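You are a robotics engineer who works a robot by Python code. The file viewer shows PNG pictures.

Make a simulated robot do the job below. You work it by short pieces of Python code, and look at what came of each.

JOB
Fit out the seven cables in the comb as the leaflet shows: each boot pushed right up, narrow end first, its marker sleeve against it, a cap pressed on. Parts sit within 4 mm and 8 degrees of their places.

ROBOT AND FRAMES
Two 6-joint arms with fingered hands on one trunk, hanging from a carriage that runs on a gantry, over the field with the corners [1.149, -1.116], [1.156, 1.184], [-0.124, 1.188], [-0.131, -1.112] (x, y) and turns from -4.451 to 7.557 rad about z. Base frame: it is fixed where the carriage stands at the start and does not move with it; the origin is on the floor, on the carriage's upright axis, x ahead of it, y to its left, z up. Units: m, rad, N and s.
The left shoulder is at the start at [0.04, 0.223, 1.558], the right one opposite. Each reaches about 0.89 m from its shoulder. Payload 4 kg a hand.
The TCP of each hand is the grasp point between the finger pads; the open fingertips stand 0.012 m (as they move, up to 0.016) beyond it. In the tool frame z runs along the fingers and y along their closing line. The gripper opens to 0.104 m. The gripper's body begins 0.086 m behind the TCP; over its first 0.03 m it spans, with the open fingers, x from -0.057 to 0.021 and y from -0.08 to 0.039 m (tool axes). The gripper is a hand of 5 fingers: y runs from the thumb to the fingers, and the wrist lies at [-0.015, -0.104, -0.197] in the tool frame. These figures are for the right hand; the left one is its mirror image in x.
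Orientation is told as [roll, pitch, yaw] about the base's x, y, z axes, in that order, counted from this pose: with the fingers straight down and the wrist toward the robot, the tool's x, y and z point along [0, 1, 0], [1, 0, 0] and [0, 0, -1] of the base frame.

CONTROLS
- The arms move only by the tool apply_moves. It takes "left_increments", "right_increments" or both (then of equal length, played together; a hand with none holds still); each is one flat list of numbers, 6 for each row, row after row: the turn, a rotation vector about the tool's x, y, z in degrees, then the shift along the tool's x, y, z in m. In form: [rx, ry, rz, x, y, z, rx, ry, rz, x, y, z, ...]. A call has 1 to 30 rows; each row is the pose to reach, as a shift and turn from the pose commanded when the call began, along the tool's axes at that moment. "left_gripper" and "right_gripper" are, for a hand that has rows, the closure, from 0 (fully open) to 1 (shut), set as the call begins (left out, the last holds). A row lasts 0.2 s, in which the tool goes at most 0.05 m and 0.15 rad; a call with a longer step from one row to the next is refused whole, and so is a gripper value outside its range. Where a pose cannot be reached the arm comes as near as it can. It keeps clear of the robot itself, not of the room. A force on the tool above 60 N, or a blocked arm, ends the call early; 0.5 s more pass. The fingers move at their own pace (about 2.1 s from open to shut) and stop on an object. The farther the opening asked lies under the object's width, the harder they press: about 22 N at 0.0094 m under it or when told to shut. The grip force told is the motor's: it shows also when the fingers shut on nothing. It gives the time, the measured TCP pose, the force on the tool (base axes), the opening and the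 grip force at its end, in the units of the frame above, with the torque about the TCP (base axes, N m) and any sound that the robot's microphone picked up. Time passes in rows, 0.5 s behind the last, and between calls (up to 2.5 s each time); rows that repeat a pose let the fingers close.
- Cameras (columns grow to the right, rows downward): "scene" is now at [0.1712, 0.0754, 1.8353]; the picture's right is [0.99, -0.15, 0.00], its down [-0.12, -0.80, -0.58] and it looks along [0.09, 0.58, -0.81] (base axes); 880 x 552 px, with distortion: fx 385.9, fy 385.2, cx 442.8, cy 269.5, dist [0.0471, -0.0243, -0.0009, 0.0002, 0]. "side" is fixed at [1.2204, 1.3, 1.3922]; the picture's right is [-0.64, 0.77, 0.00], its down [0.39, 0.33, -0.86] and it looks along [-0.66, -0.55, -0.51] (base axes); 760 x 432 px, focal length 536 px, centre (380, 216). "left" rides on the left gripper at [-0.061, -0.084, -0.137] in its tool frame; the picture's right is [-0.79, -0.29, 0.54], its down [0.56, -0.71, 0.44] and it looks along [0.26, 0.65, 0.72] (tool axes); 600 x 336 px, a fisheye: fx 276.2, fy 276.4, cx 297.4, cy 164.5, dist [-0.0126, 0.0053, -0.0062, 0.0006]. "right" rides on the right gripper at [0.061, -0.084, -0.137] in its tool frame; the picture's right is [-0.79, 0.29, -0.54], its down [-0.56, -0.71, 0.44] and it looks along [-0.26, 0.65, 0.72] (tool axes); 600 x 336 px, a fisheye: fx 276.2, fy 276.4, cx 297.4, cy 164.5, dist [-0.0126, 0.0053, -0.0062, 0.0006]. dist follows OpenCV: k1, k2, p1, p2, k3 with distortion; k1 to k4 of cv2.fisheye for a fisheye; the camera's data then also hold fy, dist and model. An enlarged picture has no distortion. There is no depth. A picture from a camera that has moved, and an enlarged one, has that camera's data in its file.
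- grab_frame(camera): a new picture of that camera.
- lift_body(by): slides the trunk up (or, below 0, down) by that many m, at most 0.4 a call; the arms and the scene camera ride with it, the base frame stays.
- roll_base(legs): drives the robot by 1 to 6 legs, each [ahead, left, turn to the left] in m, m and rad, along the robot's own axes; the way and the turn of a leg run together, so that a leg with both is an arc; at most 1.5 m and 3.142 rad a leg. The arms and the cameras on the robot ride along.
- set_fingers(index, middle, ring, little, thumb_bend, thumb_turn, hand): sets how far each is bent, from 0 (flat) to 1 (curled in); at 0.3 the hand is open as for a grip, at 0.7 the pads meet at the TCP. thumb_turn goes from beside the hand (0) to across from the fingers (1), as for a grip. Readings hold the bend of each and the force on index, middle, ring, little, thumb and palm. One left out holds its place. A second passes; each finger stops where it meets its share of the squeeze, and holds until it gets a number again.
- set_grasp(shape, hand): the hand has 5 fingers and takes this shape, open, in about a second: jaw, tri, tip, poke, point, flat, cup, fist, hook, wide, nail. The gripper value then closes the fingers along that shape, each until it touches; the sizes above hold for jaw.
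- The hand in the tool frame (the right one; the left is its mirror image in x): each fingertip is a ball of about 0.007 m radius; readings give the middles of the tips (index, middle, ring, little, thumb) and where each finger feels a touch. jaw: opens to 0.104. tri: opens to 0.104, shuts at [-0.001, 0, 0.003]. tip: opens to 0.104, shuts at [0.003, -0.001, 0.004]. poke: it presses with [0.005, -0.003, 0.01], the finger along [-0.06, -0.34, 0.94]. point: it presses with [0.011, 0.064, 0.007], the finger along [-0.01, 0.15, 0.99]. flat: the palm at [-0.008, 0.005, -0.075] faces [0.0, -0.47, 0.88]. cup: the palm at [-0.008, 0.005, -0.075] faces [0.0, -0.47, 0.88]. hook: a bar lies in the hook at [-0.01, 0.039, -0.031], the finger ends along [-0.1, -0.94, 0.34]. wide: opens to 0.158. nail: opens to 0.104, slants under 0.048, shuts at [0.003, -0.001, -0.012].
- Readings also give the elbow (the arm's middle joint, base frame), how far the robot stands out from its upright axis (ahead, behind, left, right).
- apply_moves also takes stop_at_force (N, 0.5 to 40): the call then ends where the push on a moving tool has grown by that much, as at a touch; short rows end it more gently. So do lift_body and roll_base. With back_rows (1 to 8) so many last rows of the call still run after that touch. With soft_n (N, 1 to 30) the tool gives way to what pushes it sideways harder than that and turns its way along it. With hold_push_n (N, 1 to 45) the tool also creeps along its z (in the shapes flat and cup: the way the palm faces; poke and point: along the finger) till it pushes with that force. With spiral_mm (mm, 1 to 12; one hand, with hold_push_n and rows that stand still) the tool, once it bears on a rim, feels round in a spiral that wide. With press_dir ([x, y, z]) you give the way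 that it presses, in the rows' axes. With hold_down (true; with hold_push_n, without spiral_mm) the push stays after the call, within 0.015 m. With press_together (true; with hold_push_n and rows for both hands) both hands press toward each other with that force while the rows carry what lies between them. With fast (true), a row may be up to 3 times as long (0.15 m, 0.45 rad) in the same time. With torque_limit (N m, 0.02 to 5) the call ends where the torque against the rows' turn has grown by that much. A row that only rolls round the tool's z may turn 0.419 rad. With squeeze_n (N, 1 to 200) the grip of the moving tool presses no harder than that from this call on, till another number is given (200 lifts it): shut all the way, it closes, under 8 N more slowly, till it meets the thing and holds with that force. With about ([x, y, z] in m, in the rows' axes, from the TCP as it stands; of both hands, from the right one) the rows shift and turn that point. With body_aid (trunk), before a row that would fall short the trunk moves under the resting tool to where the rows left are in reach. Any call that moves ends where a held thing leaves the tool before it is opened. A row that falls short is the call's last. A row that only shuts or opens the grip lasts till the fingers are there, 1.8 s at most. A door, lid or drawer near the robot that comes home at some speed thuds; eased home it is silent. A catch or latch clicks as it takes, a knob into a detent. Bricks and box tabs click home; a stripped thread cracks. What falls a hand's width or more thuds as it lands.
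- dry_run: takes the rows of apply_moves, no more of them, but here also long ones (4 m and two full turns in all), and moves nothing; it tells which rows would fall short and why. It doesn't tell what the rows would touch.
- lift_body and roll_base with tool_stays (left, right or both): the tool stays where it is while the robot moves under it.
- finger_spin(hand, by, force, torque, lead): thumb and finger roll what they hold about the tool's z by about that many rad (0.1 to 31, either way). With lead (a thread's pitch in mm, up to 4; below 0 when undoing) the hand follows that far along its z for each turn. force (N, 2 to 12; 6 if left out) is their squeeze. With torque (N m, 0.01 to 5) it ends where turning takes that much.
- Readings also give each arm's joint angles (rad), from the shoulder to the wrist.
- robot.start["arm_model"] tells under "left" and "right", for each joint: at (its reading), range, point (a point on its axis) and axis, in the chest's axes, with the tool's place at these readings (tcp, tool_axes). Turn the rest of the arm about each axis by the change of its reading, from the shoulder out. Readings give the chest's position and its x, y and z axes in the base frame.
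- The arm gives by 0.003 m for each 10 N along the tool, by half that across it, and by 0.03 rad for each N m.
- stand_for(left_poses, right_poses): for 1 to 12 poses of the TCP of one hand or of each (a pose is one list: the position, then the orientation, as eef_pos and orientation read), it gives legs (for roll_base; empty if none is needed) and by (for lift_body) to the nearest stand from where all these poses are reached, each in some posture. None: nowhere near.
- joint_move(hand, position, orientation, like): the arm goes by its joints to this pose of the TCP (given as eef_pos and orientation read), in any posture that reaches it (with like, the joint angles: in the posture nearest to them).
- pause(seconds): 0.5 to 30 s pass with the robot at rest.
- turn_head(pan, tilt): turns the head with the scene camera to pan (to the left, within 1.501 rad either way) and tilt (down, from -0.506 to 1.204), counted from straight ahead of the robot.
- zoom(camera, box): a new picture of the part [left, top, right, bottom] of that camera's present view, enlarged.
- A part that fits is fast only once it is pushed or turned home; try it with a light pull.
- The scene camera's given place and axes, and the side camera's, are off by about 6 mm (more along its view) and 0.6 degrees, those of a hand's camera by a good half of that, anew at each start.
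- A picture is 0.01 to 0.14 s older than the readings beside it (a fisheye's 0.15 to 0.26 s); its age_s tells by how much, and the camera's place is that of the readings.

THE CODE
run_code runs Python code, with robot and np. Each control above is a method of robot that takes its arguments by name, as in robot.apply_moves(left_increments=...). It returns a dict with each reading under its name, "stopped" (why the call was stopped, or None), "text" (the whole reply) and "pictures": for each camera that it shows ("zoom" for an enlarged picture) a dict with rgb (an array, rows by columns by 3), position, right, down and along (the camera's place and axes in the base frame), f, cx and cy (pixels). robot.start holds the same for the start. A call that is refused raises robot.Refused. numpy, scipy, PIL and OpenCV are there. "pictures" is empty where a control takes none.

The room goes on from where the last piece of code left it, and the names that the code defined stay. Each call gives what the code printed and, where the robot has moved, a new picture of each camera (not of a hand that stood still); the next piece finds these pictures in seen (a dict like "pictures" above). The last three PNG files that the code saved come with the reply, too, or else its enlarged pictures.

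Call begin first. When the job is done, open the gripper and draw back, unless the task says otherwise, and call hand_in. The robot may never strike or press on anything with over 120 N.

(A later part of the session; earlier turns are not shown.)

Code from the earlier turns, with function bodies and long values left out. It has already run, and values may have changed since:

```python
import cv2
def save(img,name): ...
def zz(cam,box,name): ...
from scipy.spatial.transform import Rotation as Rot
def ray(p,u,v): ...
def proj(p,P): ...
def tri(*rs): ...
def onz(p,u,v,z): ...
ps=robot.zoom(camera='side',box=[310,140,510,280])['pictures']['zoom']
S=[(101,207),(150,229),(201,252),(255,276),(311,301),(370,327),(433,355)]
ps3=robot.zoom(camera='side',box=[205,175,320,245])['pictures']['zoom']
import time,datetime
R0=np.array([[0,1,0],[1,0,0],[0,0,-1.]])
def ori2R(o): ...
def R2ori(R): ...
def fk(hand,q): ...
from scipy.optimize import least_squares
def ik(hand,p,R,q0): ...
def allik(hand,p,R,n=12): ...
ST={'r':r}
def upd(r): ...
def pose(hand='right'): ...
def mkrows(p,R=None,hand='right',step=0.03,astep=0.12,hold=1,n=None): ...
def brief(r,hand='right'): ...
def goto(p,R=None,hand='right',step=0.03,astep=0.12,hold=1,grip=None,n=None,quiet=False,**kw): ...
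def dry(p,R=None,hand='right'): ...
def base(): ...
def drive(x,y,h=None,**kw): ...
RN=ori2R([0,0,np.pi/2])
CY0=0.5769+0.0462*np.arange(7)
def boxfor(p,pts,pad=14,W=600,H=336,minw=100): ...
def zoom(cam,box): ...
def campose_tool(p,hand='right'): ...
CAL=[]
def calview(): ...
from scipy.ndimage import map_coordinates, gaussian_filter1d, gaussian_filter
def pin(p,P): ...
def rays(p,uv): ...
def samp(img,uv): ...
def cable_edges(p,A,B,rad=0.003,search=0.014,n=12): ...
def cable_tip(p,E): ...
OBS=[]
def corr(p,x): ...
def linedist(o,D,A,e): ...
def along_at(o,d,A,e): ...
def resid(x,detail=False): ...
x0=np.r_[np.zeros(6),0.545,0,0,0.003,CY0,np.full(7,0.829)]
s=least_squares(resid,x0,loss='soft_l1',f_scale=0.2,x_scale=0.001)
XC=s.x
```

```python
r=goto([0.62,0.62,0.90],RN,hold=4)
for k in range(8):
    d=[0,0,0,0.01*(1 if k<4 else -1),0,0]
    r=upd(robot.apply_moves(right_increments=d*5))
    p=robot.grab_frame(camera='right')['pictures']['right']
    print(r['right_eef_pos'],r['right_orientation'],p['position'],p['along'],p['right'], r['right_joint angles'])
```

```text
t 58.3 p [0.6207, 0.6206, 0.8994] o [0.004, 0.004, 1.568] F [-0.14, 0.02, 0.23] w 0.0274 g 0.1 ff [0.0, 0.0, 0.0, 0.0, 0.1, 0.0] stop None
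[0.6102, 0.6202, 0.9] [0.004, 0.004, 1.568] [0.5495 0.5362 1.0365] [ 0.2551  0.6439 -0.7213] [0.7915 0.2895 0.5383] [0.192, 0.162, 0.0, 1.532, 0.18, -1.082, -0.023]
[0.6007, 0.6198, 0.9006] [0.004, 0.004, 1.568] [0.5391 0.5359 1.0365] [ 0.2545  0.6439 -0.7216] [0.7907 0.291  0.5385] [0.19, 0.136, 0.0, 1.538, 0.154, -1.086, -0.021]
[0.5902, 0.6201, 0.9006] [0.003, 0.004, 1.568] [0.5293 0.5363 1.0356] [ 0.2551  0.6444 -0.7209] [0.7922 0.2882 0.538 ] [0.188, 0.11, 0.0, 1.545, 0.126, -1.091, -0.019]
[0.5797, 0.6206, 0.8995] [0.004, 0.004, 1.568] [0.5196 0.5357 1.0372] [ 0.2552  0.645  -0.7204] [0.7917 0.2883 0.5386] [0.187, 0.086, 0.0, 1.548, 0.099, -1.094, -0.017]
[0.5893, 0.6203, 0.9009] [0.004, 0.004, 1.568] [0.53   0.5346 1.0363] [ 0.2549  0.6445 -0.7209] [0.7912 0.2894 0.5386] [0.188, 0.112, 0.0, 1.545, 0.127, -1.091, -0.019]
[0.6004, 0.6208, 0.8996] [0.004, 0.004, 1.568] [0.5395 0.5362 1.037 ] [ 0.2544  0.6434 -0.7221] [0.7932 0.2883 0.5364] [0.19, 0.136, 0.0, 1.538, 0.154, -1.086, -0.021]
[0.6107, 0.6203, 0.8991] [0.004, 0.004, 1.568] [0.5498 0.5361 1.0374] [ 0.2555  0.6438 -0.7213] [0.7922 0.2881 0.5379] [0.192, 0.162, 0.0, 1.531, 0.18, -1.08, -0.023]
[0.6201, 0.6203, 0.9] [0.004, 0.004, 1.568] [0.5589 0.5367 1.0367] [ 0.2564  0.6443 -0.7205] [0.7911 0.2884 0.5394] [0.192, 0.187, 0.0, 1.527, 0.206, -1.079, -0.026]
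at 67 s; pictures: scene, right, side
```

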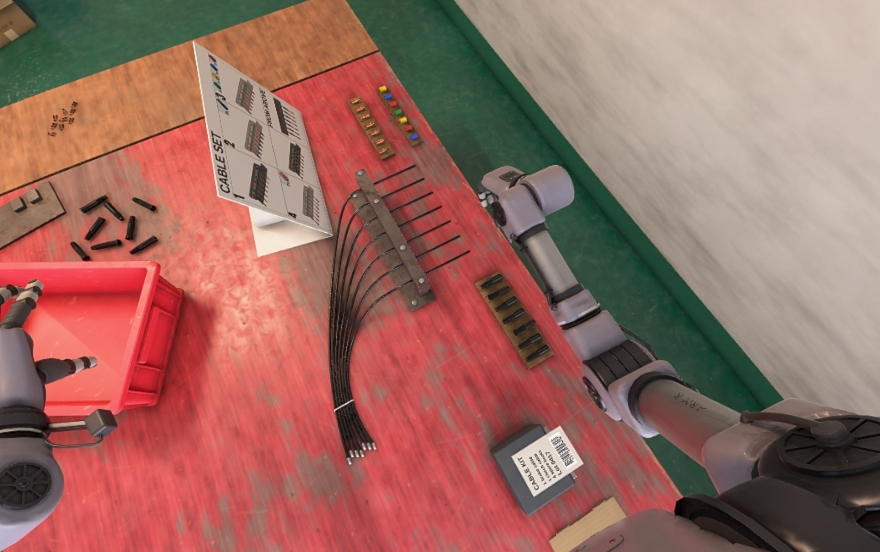

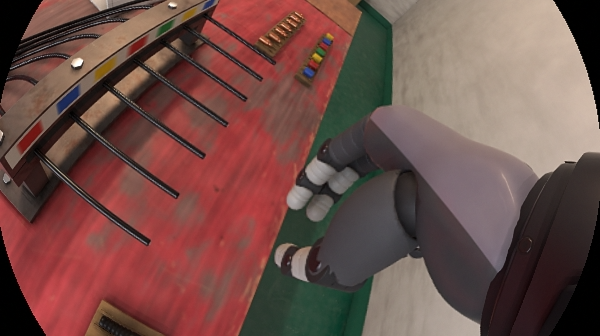

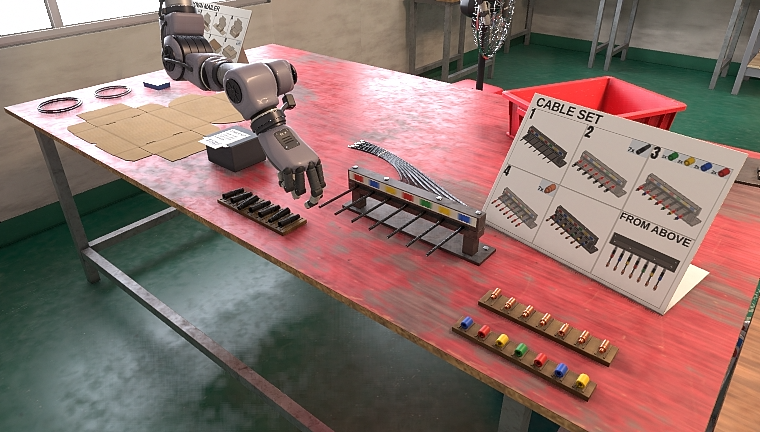

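```python
# nominal camera mount in tool frame (average)
MT=np.array([0.061,-0.0843,-0.1367])
Ms=[ori2R(c['r']['right_orientation']).T@np.array([c['full']['right'],c['full']['down'],c['full']['along']]).T for c in CAL]
p_=robot.start['pictures']['right']; Ms+= [R0.T@np.array([p_['right'],p_['down'],p_['along']]).T]*3
MR=Rot.from_matrix(np.array(Ms)).mean().as_matrix(); print(MR)
EST={}
def est_reset():
    r=ST['r']; EST.update(p=np.array(r['right_eef_pos'],float),R=ori2R(r['right_orientation']),vp=0.45**2,vr=3.0**2,lastcam=None,lasto=list(r['right_orientation']),lastp=list(r['right_eef_pos']))
def est_meas(pm=None,Rm=None,sp=0.45,sr=3.0):
    if Rm is not None:
        k=EST['vr']/(EST['vr']+sr**2); w=Rot.from_matrix(Rm@EST['R'].T).as_rotvec()
        if np.linalg.norm(w)>0.015: k=1; EST['vr']=sr**2
        else: EST['vr']*=1-k
        EST['R']=Rot.from_rotvec(w*k).as_matrix()@EST['R']
    if pm is not None:
        k=EST['vp']/(EST['vp']+sp**2); d=np.array(pm)-EST['p']
        if np.linalg.norm(d)>0.0025: k=1; EST['vp']=sp**2
        else: EST['vp']*=1-k
        EST['p']=EST['p']+k*d
def est_read(r):
    if list(r['right_orientation'])!=EST['lasto']: est_meas(Rm=ori2R(r['right_orientation'])); EST['lasto']=list(r['right_orientation'])
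    if list(r['right_eef_pos'])!=EST['lastp']: est_meas(pm=r['right_eef_pos']); EST['lastp']=list(r['right_eef_pos'])
def est_cam(p):
    key=tuple(np.r_[p['position'],p['along']])
    if key==EST['lastcam']: return
    EST['lastcam']=key; Rc=np.array([p['right'],p['down'],p['along']]).T; U,_,Vt=np.linalg.svd(Rc)
    est_meas(Rm=U@Vt@MR.T,sr=1.0); est_meas(pm=np.array(p['position'])-EST['R']@MT,sp=0.5)
def pose(hand='right'):
    if hand=='right': return EST['p'].copy(),EST['R'].copy()
    r=ST['r']; return np.array(r[hand+'_eef_pos'],float), ori2R(r[hand+'_orientation'])
def moves(rows,grip=None,**kw):
    rows=np.array(rows,float).reshape(-1,6); kw['right_increments']=rows.ravel().tolist()
    if grip is not None: kw['right_gripper']=float(grip)
    r=upd(robot.apply_moves(**kw)); last=rows[-1]
    if r['stopped'] or 'hold_push_n' in kw or 'soft_n' in kw:
        EST['p']=np.array(r['right_eef_pos'],float); EST['vp']=0.45**2; EST['lastp']=list(r['right_eef_pos'])
        if np.abs(rows[:,:3]).max()>1 or 'soft_n' in kw: EST['vr']=100.
    else:
        EST['p']=EST['p']+EST['R']@last[3:]; EST['R']=EST['R']@Rot.from_rotvec(np.radians(last[:3])).as_matrix()
        dist=np.linalg.norm(last[3:]); ang=np.radians(np.linalg.norm(last[:3]))
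        EST['vp']+=0.03**2+(2*dist)**2+(0.5*ang)**2; EST['vr']+=0.05**2+(3*dist)**2+(2*ang)**2
    est_read(r); return r
def goto(p,R=None,step=0.03,astep=0.12,hold=2,grip=None,n=None,quiet=False,**kw):
    rows=mkrows(p,R,'right',step,astep,hold,n); assert len(rows)<=30,len(rows)
    r=moves(rows,grip,**kw)
    if not quiet: brief(r)
    return r
def look():
    p=robot.grab_frame(camera='right')['pictures']['right']; est_cam(p); return p
est_reset(); look()
def calview(ids=(0,1,2,3)):
    p=look()
    z2=zoom('right',boxfor(p,[[x,CY0[i],0.829] for i in ids for x in (0.49,0.555)],pad=16))
    CAL.append(dict(r={k:v for k,v in ST['r'].items() if k!='pictures'},full=p,z2=z2,est=pose()))
    print('   est-read',(EST['p']-ST['r']['right_eef_pos'])*1e3)
for P,o,ids in [([0.62,0.60,0.86],[0,0,1.571],(0,1,2)),([0.62,0.60,0.87],[-0.35,0,1.571],(0,1,2)),([0.62,0.62,0.87],[0.35,0,1.571],(0,1,2)),([0.62,0.66,0.87],[0,-0.35,1.571],(0,1,2,3)),([0.62,0.62,0.87],[0,0.35,1.571],(0,1,2)),
                ([0.62,0.68,0.86],[0,0,2.2],(1,2,3)),([0.64,0.66,0.86],[0,0,1.15],(2,3,4)),([0.61,0.72,0.86],[0,0,1.571],(3,4,5,6)),([0.62,0.74,0.90],[0,-0.3,1.7],(3,4,5,6)),([0.60,0.68,0.93],[0,0,1.571],(3,4,5,6))]:
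    r=goto(P,ori2R(o),hold=4); calview(ids)
    if r['stopped']: break
```

```text
[[-0.789  -0.5582 -0.2567]
 [ 0.2886 -0.7056  0.6472]
 [-0.5423  0.4365  0.7178]]
t 68.4 p [0.6211, 0.5989, 0.8584] o [0.0, -0.002, 1.569] F [0.28, -0.08, -0.23] w 0.0274 g 0.0 ff [0.0, 0.0, 0.1, 0.0, 0.0, 0.1] stop None
   est-read [-0.6525  0.4871  0.985 ]
t 69.9 p [0.6207, 0.6006, 0.8715] o [-0.349, 0.0, 1.57] F [0.27, -0.16, 0.31] w 0.0274 g 0.1 ff [0.0, 0.1, 0.1, 0.0, 0.0, 0.0] stop None
   est-read [-0.7753 -0.5333 -0.8871]
t 72.0 p [0.6203, 0.6195, 0.8708] o [0.347, -0.006, 1.569] F [-0.22, 0.33, 0.1] w 0.0274 g 0.0 ff [0.0, 0.0, 0.1, 0.0, 0.0, 0.0] stop None
   est-read [-0.5565  0.2642 -0.5426]
t 73.9 p [0.62, 0.6602, 0.8692] o [0.005, -0.348, 1.576] F [-0.22, 0.07, 0.08] w 0.0274 g 0.1 ff [0.0, 0.0, 0.1, 0.0, 0.0, 0.0] stop None
   est-read [-0.1284 -0.1776  0.1741]
t 76.0 p [0.6194, 0.6201, 0.8703] o [0.002, 0.35, 1.569] F [0.25, -0.27, -0.1] w 0.0274 g 0.0 ff [0.0, 0.0, 0.1, 0.1, 0.2, 0.0] stop None
   est-read [ 0.0788 -0.053  -0.3122]
t 78.1 p [0.622, 0.6804, 0.8602] o [-0.004, -0.002, 2.193] F [-0.07, 0.03, -0.18] w 0.0274 g 0.1 ff [0.0, 0.0, 0.1, 0.0, 0.1, 0.1] stop None
   est-read [-0.4997 -0.5632 -0.5089]
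t 80.8 p [0.64, 0.661, 0.86] o [-0.002, 0.0, 1.153] F [0.18, -0.35, 0.14] w 0.0274 g 0.1 ff [0.0, 0.0, 0.1, 0.0, 0.1, 0.0] stop None
   est-read [-0.1339 -0.2861  0.1356]
t 82.5 p [0.6091, 0.7196, 0.8621] o [0.001, 0.002, 1.573] F [-0.32, 0.26, -0.32] w 0.0274 g 0.1 ff [0.1, 0.0, 0.1, 0.1, 0.1, 0.0] stop None
   est-read [ 0.3698  0.0977 -1.1675]
t 84.0 p [0.6195, 0.7396, 0.9008] o [-0.005, -0.301, 1.697] F [-0.25, 0.17, 0.07] w 0.0274 g 0.2 ff [0.0, 0.0, 0.1, 0.0, 0.0, 0.0] stop None
   est-read [ 0.3278  0.343  -0.408 ]
t 85.5 p [0.6001, 0.6796, 0.9301] o [0.002, -0.004, 1.57] F [-0.18, -0.43, -0.11] w 0.0274 g 0.0 ff [0.0, 0.1, 0.1, 0.0, 0.1, 0.1] stop None
   est-read [-0.0138  0.4308 -0.1284]
at 86 s; pictures: scene, right, side, 120_zoom.png, 123_zoom.png, 126_zoom.png
```

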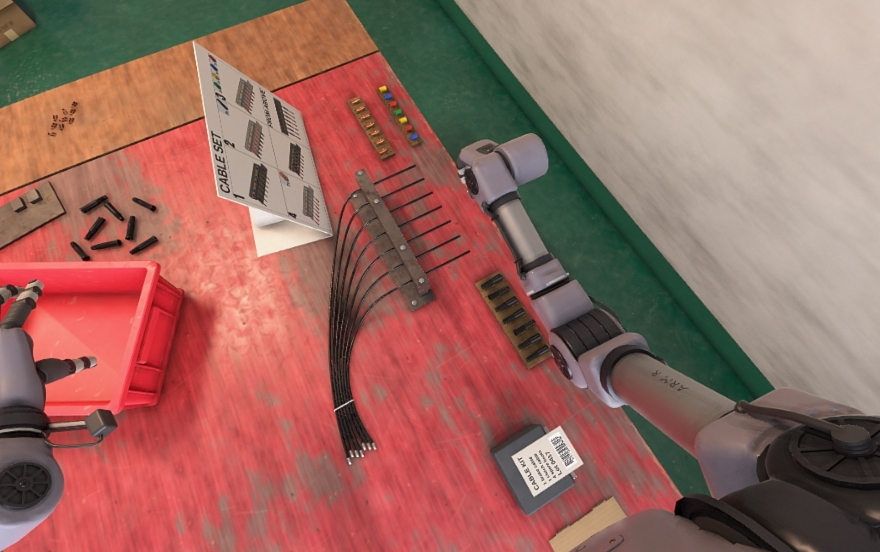

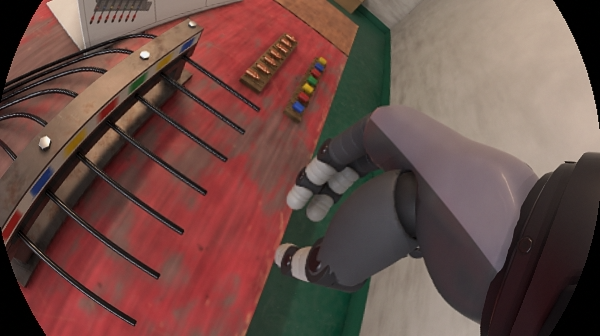

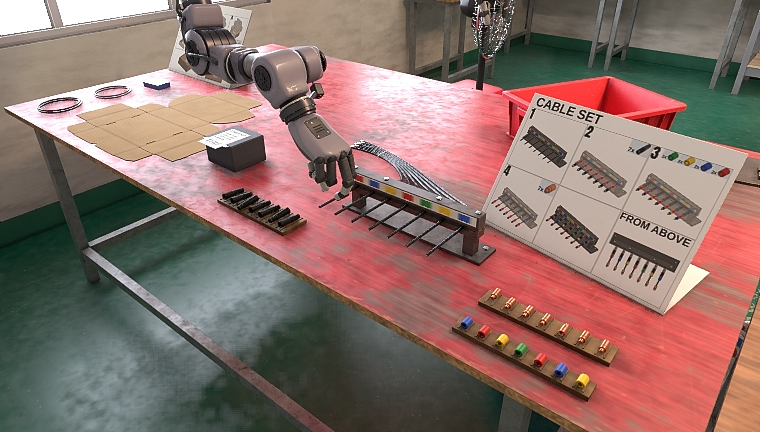

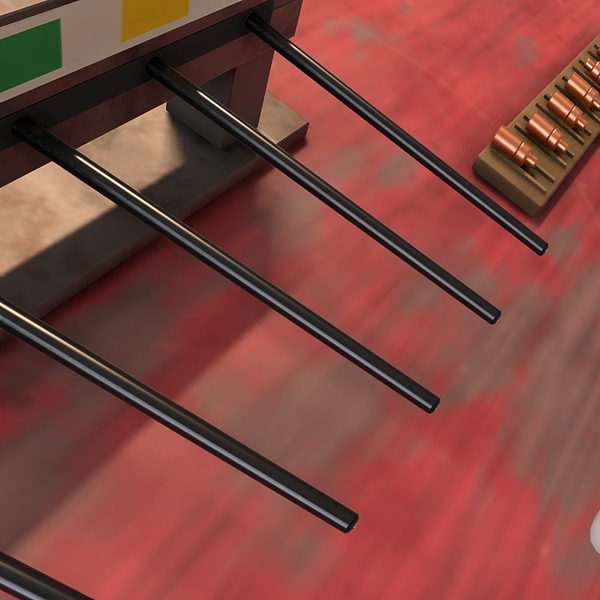

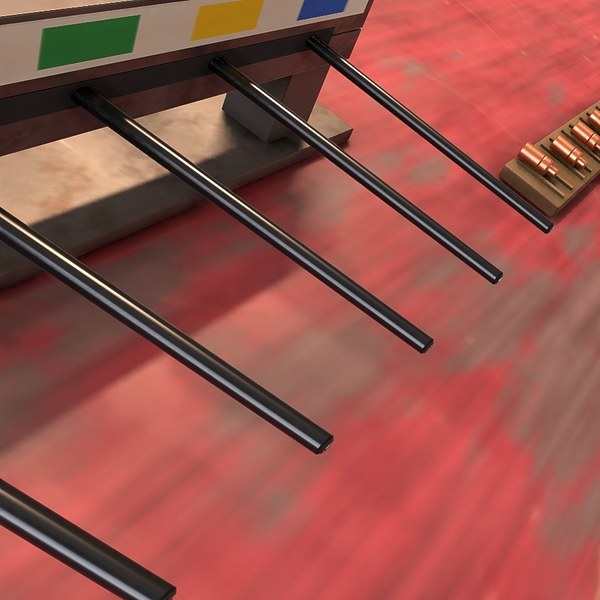

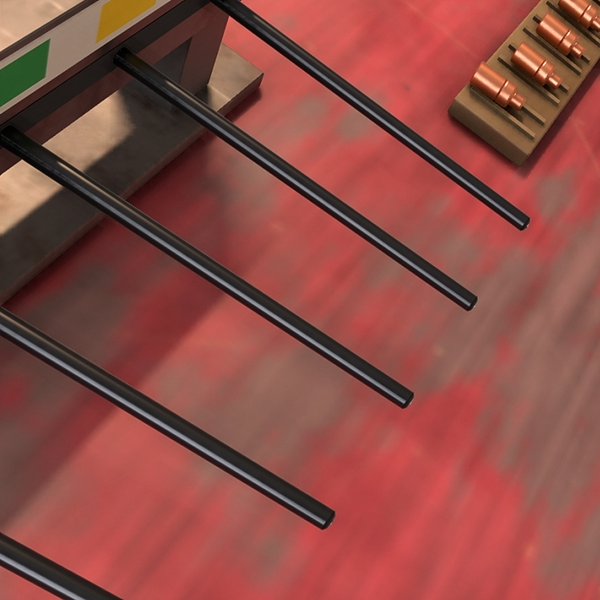

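```python
def mkcam(p,tp,HE):
    q=dict(p); P,R=tp; q['position']=P+R@(MT+HE[:3]); R2=R@MR@Rot.from_rotvec(HE[3:6]).as_matrix(); q['right'],q['down'],q['along']=R2.T; return q
for c in CAL:
    if 'est' not in c:
        p=c['full']; Rc=np.array([p['right'],p['down'],p['along']]).T; U,_,Vt=np.linalg.svd(Rc); R=U@Vt@MR.T
        c['est']=((np.array(c['r']['right_eef_pos'])+p['position']-R@MT)/2,R)
def tip2(p,A,e,rad=0.003):
    # A: predicted tip, walk along measured axis
    E=cable_edges(p,A-e*0.03,A-e*0.006,search=0.004,n=8)
    if len(E)<6: return None
    mid=E.mean(1); c=mid.mean(0); d=np.linalg.svd(mid-c)[2][0]
    if (mid[-1]-mid[0])@d<0: d=-d
    uv=pin(p,[A-e*0.005,A+e*0.005])[0]; s=np.arange((uv[0]-c)@d,(uv[1]-c)@d,0.5)
    w=np.linalg.norm(E[-1,0]-E[-1,1])/2; nn=np.array([-d[1],d[0]]); res=[]
    for off in (-0.5,0.5):
        pts=c+np.outer(s,d)+nn*w*off
        if pts.min()<1 or pts.max()>598: return None
        col=samp(p['rgb'],pts); g=gaussian_filter1d(col[:,0]-0.5*col[:,2],1.5,order=1); res.append(s[np.argmax(g)])
    return c+d*np.mean(res)
HE=np.r_[MR@XC[:3],XC[3:6]]
TIP=np.array([[0.5445+0.0004*i,0.5771+0.0458*i,0.8276] for i in range(7)]); EC=np.array([1,-0.007,-0.005])
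def collect():
    O=[]
    for vi,c in enumerate(CAL):
        q=mkcam(c['z2'],c['est'],HE)
        for i in range(7):
            E=cable_edges(q,TIP[i]-EC*0.065,TIP[i]-EC*0.006,search=0.004,n=14)
            if len(E)<8: continue
            O.append((vi,i,E,tip2(q,TIP[i],EC)))
    return O
OBS=collect(); print(len(OBS))
NV=len(CAL)
def resid(x,detail=False):
    he=x[:6]; e=np.array([1,x[6],x[7]]); e/=np.linalg.norm(e); T=x[9:30].reshape(7,3); V=x[30:].reshape(NV,6); out=[];det=[]
    qs=[mkcam(c['z2'],(c['est'][0]+V[k,:3],Rot.from_rotvec(V[k,3:]).as_matrix()@c['est'][1]),he) for k,c in enumerate(CAL)]
    for vi,i,E,Tp in OBS:
        q=qs[vi]; o=q['position']; A=T[i]; d0=linedist(o,rays(q,E[:,0]),A,e); d1=linedist(o,rays(q,E[:,1]),A,e)
        m=(d0+d1)/2; w=np.abs(d0-d1)/2-x[8]; a=0
        if Tp is not None:
            dT=rays(q,Tp)[0]; a=along_at(o,dT,A,e)-0.55*x[8]*abs(dT@e)/np.sqrt(1-(dT@e)**2)
        out+=[m/0.08e-3,w/0.15e-3,[a/0.2e-3]]; det.append((vi,i,round(np.median(m)*1e3,2),round(np.median(w)*1e3,2),round(a*1e3,2)))
    out=np.concatenate(out); out=np.sign(out)*np.sqrt(2*(np.sqrt(1+out**2)-1))
    return det if detail else np.r_[out,V[:,:3].ravel()/0.3e-3,V[:,3:].ravel()/0.9e-3]
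x0=np.r_[HE,EC[1:],0.003,TIP.ravel(),np.zeros(NV*6)]
t=time.time(); s=least_squares(resid,x0,x_scale=0.001,max_nfev=25); X=s.x; print(time.time()-t,s.cost)
cov=np.linalg.inv(s.jac.T@s.jac); sd=np.sqrt(np.diag(cov))
print(X[:3]*1e3,sd[:3]*1e3,np.degrees(X[3:6]),np.degrees(sd[3:6]),X[6:9],sd[6:9],X[9:30].reshape(7,3),sd[9:12],X[30:].reshape(NV,6)*1e3,sep='\n')
d=np.array(resid(X,True)); print(np.abs(d[:,2:]).max(0),np.median(np.abs(d[:,2:]),0))
```

```text
69
48.462722063064575 408.0510183848838
[ 6.5965 -0.4536 -3.2876]
[0.3499 0.3534 0.4234]
[0.12   0.3233 0.1278]
[0.0692 0.0661 0.0702]
[-0.0054  0.001   0.0028]
[0.0013 0.0012 0.    ]
[[0.5446 0.5784 0.8304]
 [0.5449 0.624  0.8305]
 [0.5451 0.6696 0.8306]
 [0.5452 0.7151 0.8305]
 [0.5454 0.7608 0.8305]
 [0.5457 0.8061 0.8307]
 [0.5459 0.8512 0.8309]]
[0.0003 0.0003 0.0005]
[[ 0.922  -0.4982 -0.0448  0.1783  0.0232 -0.6201]
 [ 0.3174  0.1646 -0.2835 -0.2931 -1.059   0.4525]
 [-0.5103 -0.0236  0.4832  0.128   0.7226  0.4651]
 [-0.6645  0.5611  0.121  -0.8016 -0.3193  0.7256]
 [ 0.1569 -0.4696 -0.0283 -1.0858 -0.009  -0.6582]
 [-0.0617 -0.3628 -0.3082 -0.7775  0.0629 -0.4082]
 [-0.1208  0.1917  0.4022  0.6682  0.5568 -0.6109]
 [-0.2462  0.32   -0.5246 -0.995  -0.0323 -0.7093]
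 [-0.2169  0.762   0.0548  0.5301  0.0793 -0.6989]
 [ 0.0907 -0.1374 -0.121   0.9018  0.5436  0.6049]
 [ 0.43   -0.2786 -0.2767  0.2835 -0.0576 -0.2369]
 [ 0.2137 -0.1146  0.5373  0.4995  0.7125 -0.2049]
 [-0.4669 -0.1117 -0.2603  0.2863 -0.6816  0.5369]
 [-0.3942 -0.024   0.3447  0.0595 -0.5667  1.2824]
 [ 0.5759 -0.1232 -0.0176 -0.347  -0.332  -0.3197]
 [-0.025   0.1454 -0.0778 -0.072  -0.2591  0.2179]]
[0.06 0.11 3.98] [0.01 0.01 0.05]
at 86 s; pictures: none, as the robot has not moved
```

```python
HE=X[:6].copy(); TIP=X[9:30].reshape(7,3).copy(); EC=np.array([1,-0.0048,0.0]); EC/=np.linalg.norm(EC); RCAB=X[8]
def hz(box):
    z=zoom('right',box); est_cam(z); return mkcam(z,pose(),HE)
def toolcam(p): return mkcam(p,(np.zeros(3),np.eye(3)),HE)
FISH=robot.start['pictures']['right']
def hbox(pts,pad=10,minw=100): return boxfor(mkcam(FISH,pose(),HE),pts,pad=pad,minw=minw)
def circ3(im,q,P,rad,col=(0,255,0)):
    o=q['position']; d=P-o; d/=np.linalg.norm(d); a=np.cross(d,[0.3,0.5,0.8]); a/=np.linalg.norm(a); b=np.cross(d,a); th=np.linspace(0,2*np.pi,40)
    uv=pin(q,P+rad*(np.outer(np.cos(th),a)+np.outer(np.sin(th),b)))[0]; cv2.polylines(im,[np.int32(uv*16)],True,col,1,cv2.LINE_AA,4)
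r=goto([0.59,0.46,0.86],RN,hold=4)
z=hz([250,170,360,280]); im=z['rgb'].copy(); q=toolcam(z)
for f in r['right_fingertips']: circ3(im,q,np.array(f),0.007)
save(im,'a.png'); print(r['right_fingertips'])
BV=[]
BY0=np.array([0.30+0.0333*i for i in range(7)])
BV.append(hz(hbox([[x,BY0[i],0.775] for i in (4,5,6) for x in (0.52,0.60)])))
save(BV[-1]['rgb'],'b.png')
```

```text
t 88.0 p [0.5908, 0.4606, 0.8588] o [0.007, -0.001, 1.571] F [0.2, -0.15, 0.27] w 0.0274 g 0.1 ff [0.1, 0.1, 0.0, 0.0, 0.0, 0.0] stop None
[[0.0077, 0.0199, 0.0044], [-0.0096, 0.02, 0.0036], [-0.0261, -0.0069, -0.0551], [-0.0415, -0.0092, -0.0624], [0.0006, -0.0203, 0.003]]
at 88 s; pictures: scene, right, side, a.png, b.png
```

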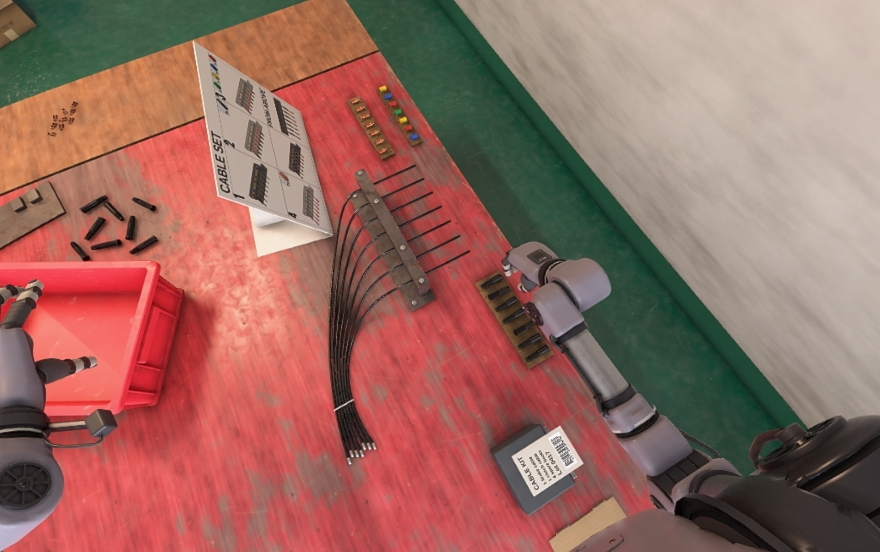

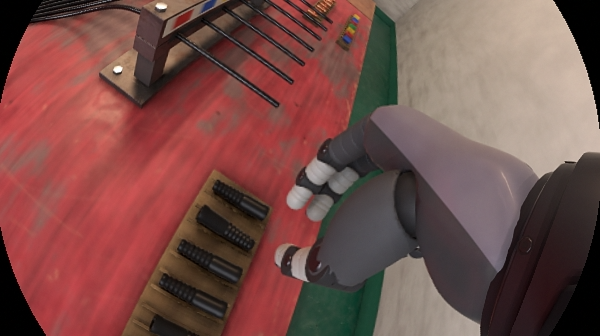

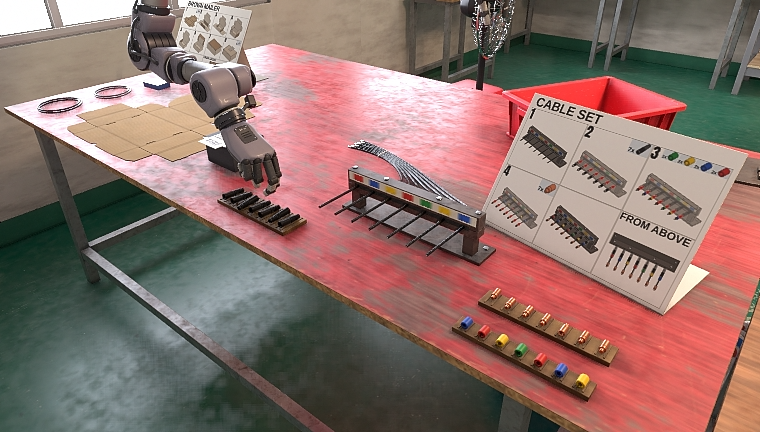

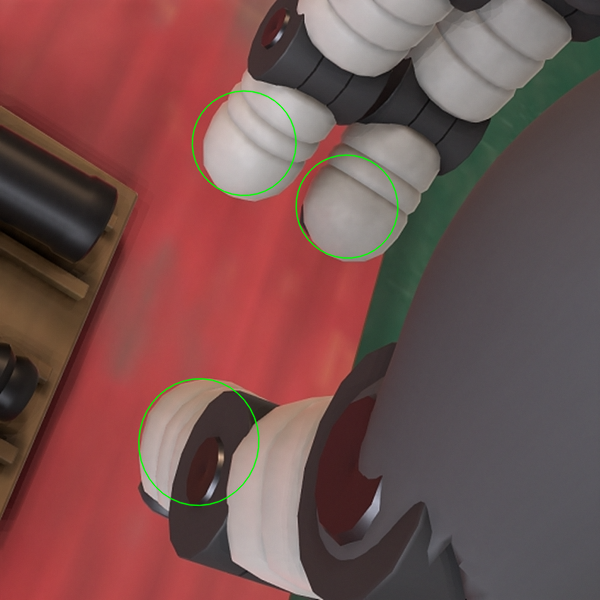

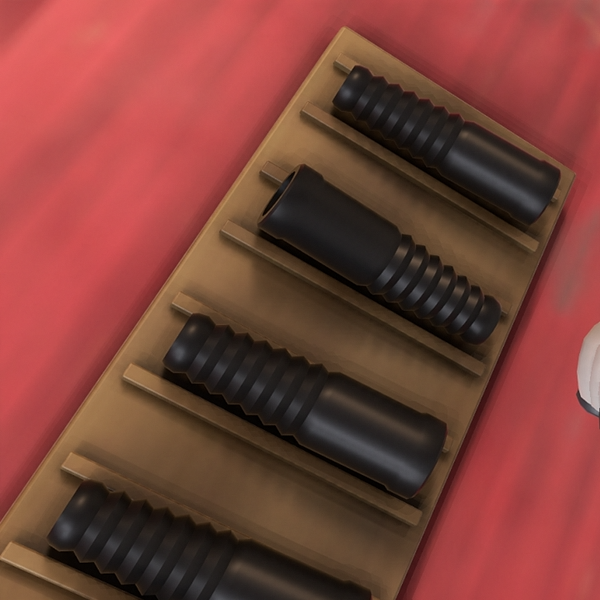

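```python
zs=zoom('side',[310,185,480,265]); 
SC=np.zeros(6)
def sidefit(srch):
    global SC
    q=corr(zs,SC); O=[]
    for i in range(7):
        E=cable_edges(q,TIP[i]-EC*0.04,TIP[i]-EC*0.008,search=srch,n=10)
        if len(E)>=6: O.append((i,E))
    return O
# rough from the earlier hand-picked tips
def f(x):
    q=corr(ps,x); return np.r_[(pin(q,TIP)[0]-np.array(S)).ravel()/1.0,x[:3]/0.006,x[3:]/0.01]
SC=least_squares(f,np.zeros(6),x_scale=0.001).x; print(SC, f(SC))
O=sidefit(0.003)
def f(x):
    q=corr(zs,x); out=[(pin(corr(ps,x),TIP)[0]-np.array(S)).ravel()/2.0]
    for i,E in O: out.append((linedist(q['position'],rays(q,E[:,0]),TIP[i],EC)+linedist(q['position'],rays(q,E[:,1]),TIP[i],EC))/2/0.1e-3)
    return np.r_[np.concatenate(out),x[:3]/0.006,x[3:]/0.01]
SC=least_squares(f,SC,x_scale=0.001,loss='soft_l1').x; print(SC, np.round(f(SC),1))
def sz(box): return corr(zoom('side',box),SC)
SIDE=corr(robot.start['pictures']['side'],SC)
def sbox(pts,pad=6,minw=70): return boxfor(SIDE,pts,pad=pad,W=760,H=432,minw=minw)
BV=[]
for P,o in [([0.62,0.34,0.84],[0,0,1.571]),([0.62,0.32,0.85],[0,0.4,1.571]),([0.62,0.44,0.84],[0,0,1.571])]:
    r=goto(P,ori2R(o),hold=4)
    ids=(0,1,2) if P[1]<0.4 else (3,4,5,6)
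    BV.append(hz(hbox([[x,BY0[i],0.775] for i in ids for x in (0.52,0.60)],pad=12)))
save(np.hstack([b['rgb'] for b in BV]),'a.png')
```

```text
[-0.0049 -0.0015  0.0111 -0.0013  0.0033  0.0015] [ 0.2136  0.2738  0.155   0.0347  0.3327 -0.0939  0.09   -0.0939  0.4287  0.2273  0.1451  0.2213 -1.3377 -0.5519 -0.8215 -0.2485  1.8419 -0.1309  0.3341
  0.1507]
[-0.0004 -0.0013  0.0277 -0.0019 -0.0008  0.018 ] [ -1.4   0.9  -1.    0.5  -0.4   0.2  -0.   -0.1   0.7  -0.2   1.2  -0.4   1.2  -1.1   1.3   0.9   0.6   0.   -0.2  -0.4  -0.7  -0.7  -1.2  -1.5   1.2  -1.5
   0.4   1.8   1.8   0.6   0.2  -0.2  -0.6  -0.9 -13.7  -7.7   1.6   2.1   2.1   2.3   1.6  -0.   -0.8  -1.  -18.6 -21.2   1.2   1.3   1.4   1.7   1.5   1.
   0.6  -0.    1.   -6.1  -1.1  -1.   -0.5  -0.7  -0.9  -1.3  -1.6  -1.8  -4.2  -6.    0.5 -15.7  -0.    0.6   0.5   0.3   0.   -0.2 -29.6 -31.5 -12.7   0.5
   2.6   2.5   2.5   2.2   1.9   1.8  -0.1  -0.2   4.6  -0.2  -0.1   1.8]
t 89.9 p [0.622, 0.3393, 0.8402] o [0.007, -0.001, 1.571] F [-0.11, -0.1, 0.04] w 0.0274 g 0.0 ff [0.0, 0.0, 0.0, 0.0, 0.1, 0.0] stop None
t 91.6 p [0.6211, 0.3196, 0.8509] o [-0.002, 0.399, 1.576] F [0.33, -0.41, -0.12] w 0.0274 g 0.1 ff [0.0, 0.0, 0.0, 0.0, 0.1, 0.0] stop None
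t 93.5 p [0.6191, 0.44, 0.8395] o [0.003, 0.002, 1.569] F [-0.18, 0.31, 0.13] w 0.0274 g 0.1 ff [0.1, 0.0, 0.0, 0.0, 0.0, 0.1] stop None
at 94 s; pictures: scene, right, side, a.png
```

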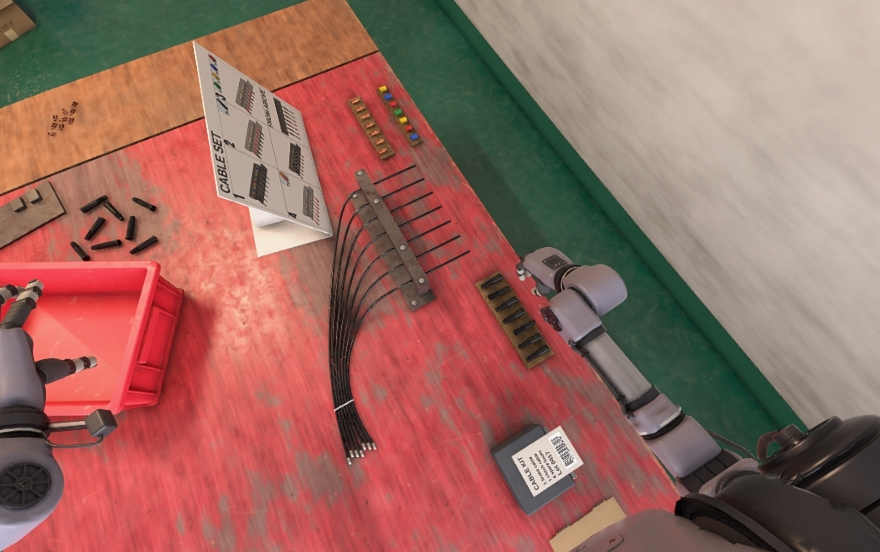

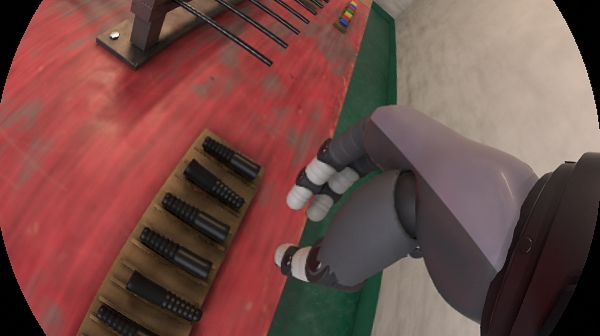

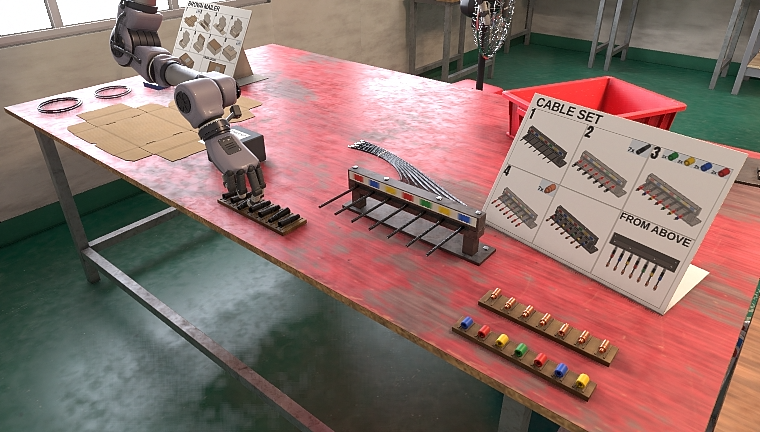

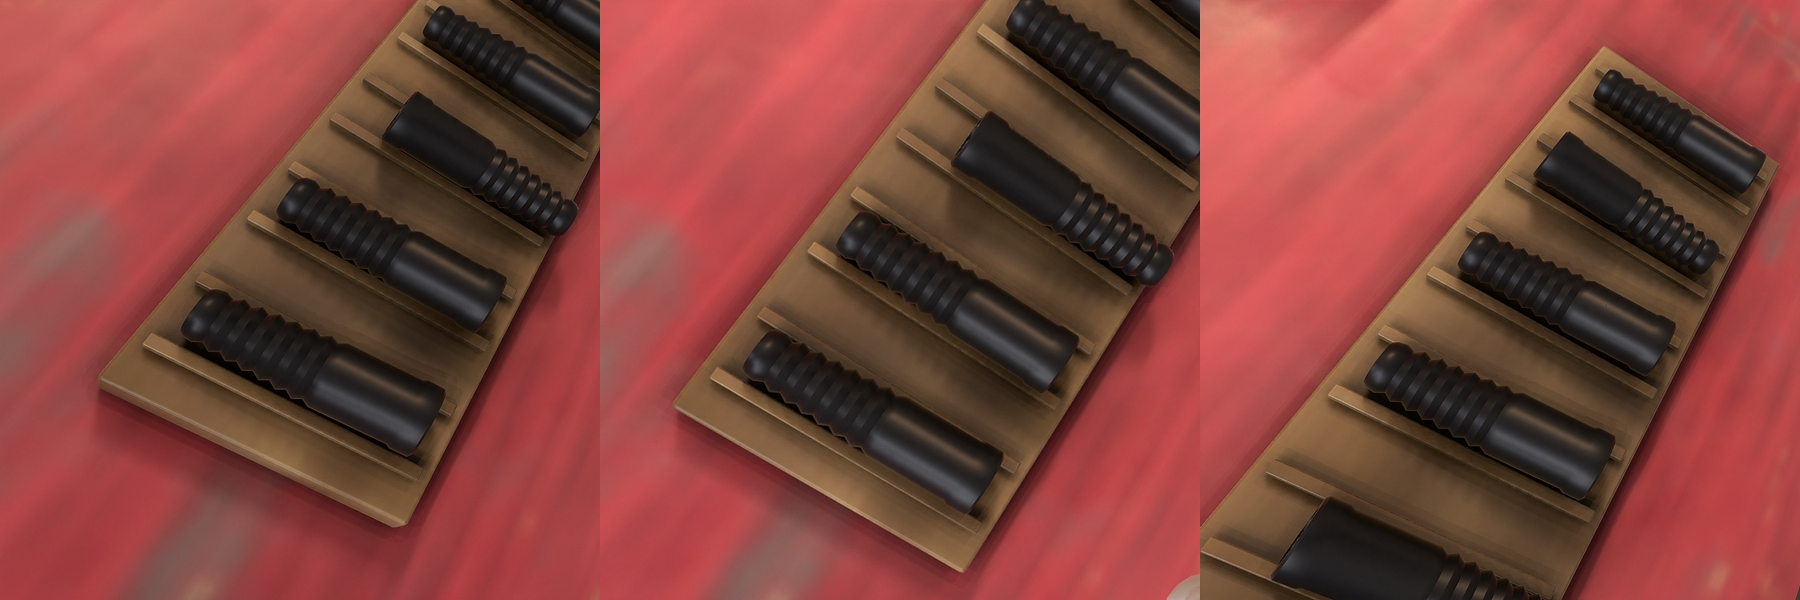

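```python
def rr(q,u,v): return q['position'],rays(q,[u,v])[0]
zb=robot.zoom(camera='side',box=[205,175,320,245])['pictures']['zoom']
cA,e=tri(rr(BV[0],100,375),rr(BV[1],74,404)); print(cA,e)
cB,e=tri(rr(BV[0],404,521),rr(BV[1],363,568)); print(cB,e)
for u,v in [(403,46),(578,160)]: print(onz(BV[2],u,v,cA[2]))
im=ps3['rgb'].copy(); 
C4=np.array([cA,cB,onz(BV[2],403,46,cA[2]),onz(BV[2],578,160,cA[2])])
for x in (SC,np.array([-0.0049,-0.0015,0.0111,-0.0013,0.0033,0.0015])): print(pin(corr(ps3,x),C4)[0])
q=corr(zs,SC); im=zs['rgb'].copy()
for i,E in O:
    for a in E.reshape(-1,2): cv2.circle(im,(int(round(a[0])),int(round(a[1]))),0,(0,255,0),-1)
save(cv2.resize(im,None,fx=2,fy=2,interpolation=cv2.INTER_NEAREST),'a.png')
```

```text
[0.5289 0.2851 0.7731] [0.00019758330041402515, 0.0001975833004141229]
[0.5983 0.2849 0.772 ] [0.0002510374207186963, 0.0002510374207184115]
[0.5299 0.5138 0.7731]
[0.5988 0.5152 0.7731]
[[233.4072  85.3516]
 [ 86.5542 156.1808]
 [638.2182 269.3769]
 [495.216  353.5652]]
[[244.0844  75.4177]
 [ 98.4529 143.0667]
 [643.1713 263.946 ]
 [501.4562 344.6567]]
at 94 s; pictures: a.png
```

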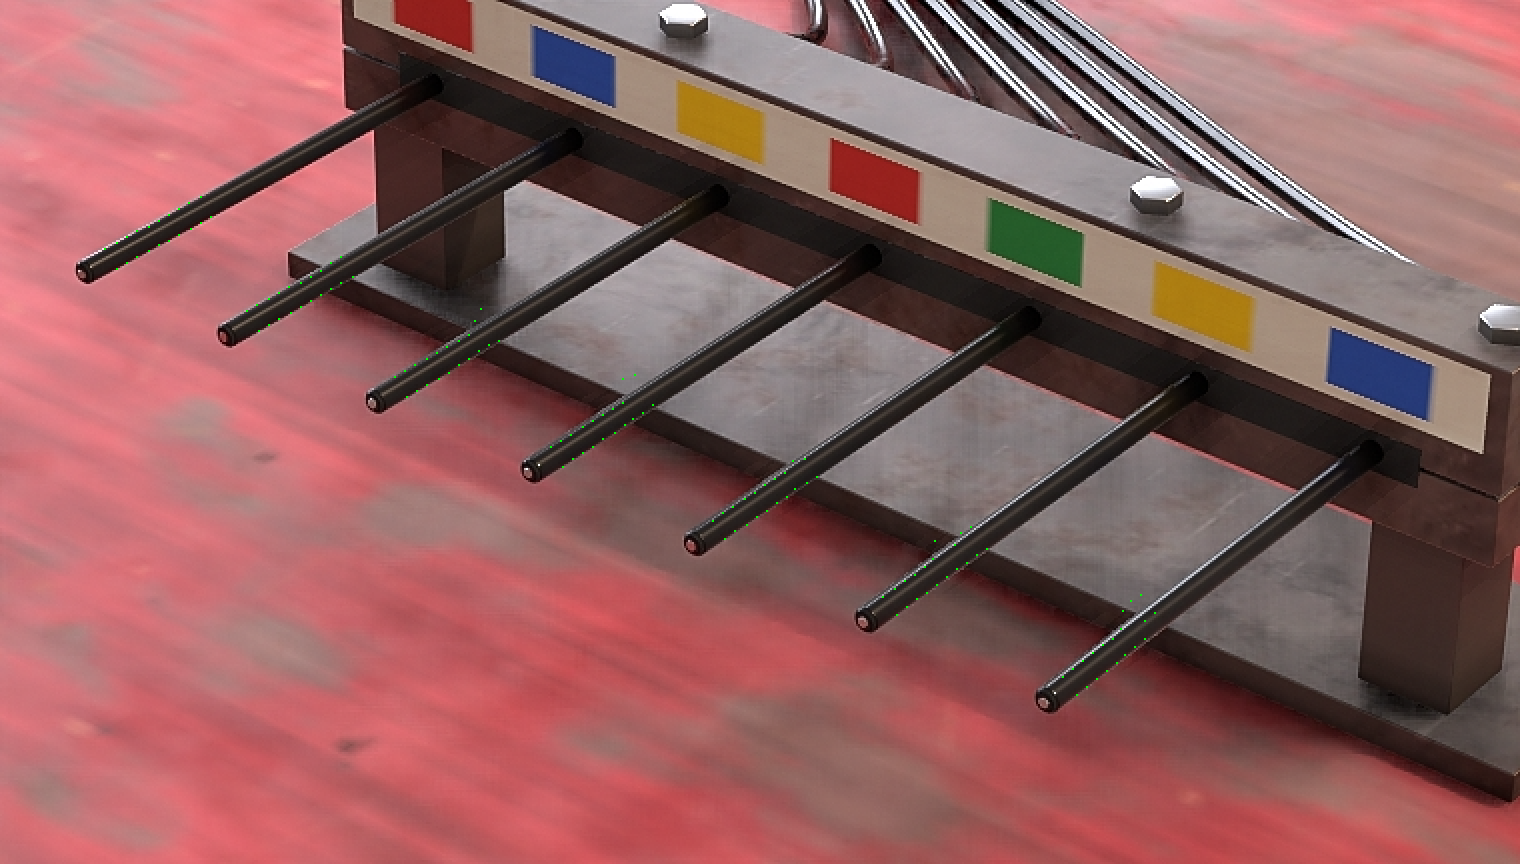

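```python
cores=np.array([(82,271),(225,335),(374,401),(530,470),(693,544),(864,620),(1046,700)])/2-0.25
g=zs['rgb'].astype(float).sum(2)
for k,(u,v) in enumerate(cores):
    u0,v0=int(round(u)),int(round(v)); yy,xx=np.mgrid[v0-3:v0+4,u0-3:u0+4]; w=np.clip(g[v0-3:v0+4,u0-3:u0+4]-220,0,None)*((xx-u)**2+(yy-v)**2<10); cores[k]=(w*xx).sum()/w.sum(),(w*yy).sum()/w.sum()
roots=np.array([(430,87),(570,141),(714,198),(866,258),(1024,320),(1192,385),(1367,454)])/2-0.25
def f(x):
    q=corr(zs,x); out=[(pin(q,TIP+EC*0.0003)[0]-cores).ravel()/0.4,(pin(corr(ps3,x),C4[[1,3,2]])[0]-np.array([(101,150),(505,357),(653,272)])).ravel()/4]
    out.append([linedist(q['position'],rays(q,roots[i]),TIP[i],EC)[0]/0.5e-3 for i in range(7)])
    return np.r_[np.concatenate(out),x[:2]/0.006,x[2]/0.012,x[3:6]/0.01]
SC=least_squares(f,SC,x_scale=0.001).x; print(SC, np.round(f(SC),1))
SIDE=corr(robot.start['pictures']['side'],SC)
qs3=corr(ps3,SC)
W0,e=tri(rr(BV[0],431,420),rr(BV[1],389,482),rr(qs3,141,133)); print(W0,e)
N0,e=tri(rr(BV[0],190,312),rr(BV[1],152,354),rr(qs3,259,92)); print(N0,e,np.linalg.norm(W0-N0))
def rectify(q,A,e,s0,s1,w=0.014,sc=12000):
    ss=np.arange(s0,s1,1/sc); ll=np.arange(-w,w,1/sc); n=np.cross(e,A-q['position']); n/=np.linalg.norm(n)
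    P=A+ss[None,:,None]*e+ll[:,None,None]*n; uv=pin(q,P.reshape(-1,3))[0].reshape(len(ll),len(ss),2)
    im=np.clip(samp(q['rgb'],uv),0,255).astype(np.uint8).copy()
    for k in np.arange(np.ceil(s0/0.005),s1/0.005): x=int((k*0.005-s0)*sc); cv2.line(im,(x,0),(x,8 if k%2 else 16),(0,255,0),1)
    for k in range(-int(w*1e3),int(w*1e3)+1): y=int((k*0.001+w)*sc); cv2.line(im,(0,y),(20 if k==0 else (12 if k%5==0 else 5),y),(0,255,0),1)
    return im
e0=(W0-N0)/np.linalg.norm(W0-N0); print(e0)
save((255*(np.vstack([rectify(q,N0,e0,-0.01,0.07) for q in (BV[0],BV[1],qs3)])/255.)**0.6).astype(np.uint8),'a.png')
```

```text
[ 0.0113  0.0004  0.0258 -0.0003 -0.0116  0.007 ] [ 0.5  0.5 -0.1 -0.1 -0.6  0.1  0.6  1.1  1.3  1.1  0.7 -0.4 -1.7 -1.6 -0.8 -0.9 -1.8 -2.5 -2.6 -1.8  0.9  0.7  0.1 -0.1 -1.2 -0.7 -0.   1.9  0.1  2.1 -0.
 -1.2  0.7]
[0.5911 0.3036 0.7811] [7.13529888098093e-05, 0.0006606318765245913, 0.0005962394522947135]
[0.5351 0.3019 0.775 ] [0.0005713771325154018, 0.0007525060671034541, 0.0002137118869897847] 0.05637972852313371
[0.9935 0.0305 0.1098]
at 94 s; pictures: a.png
```

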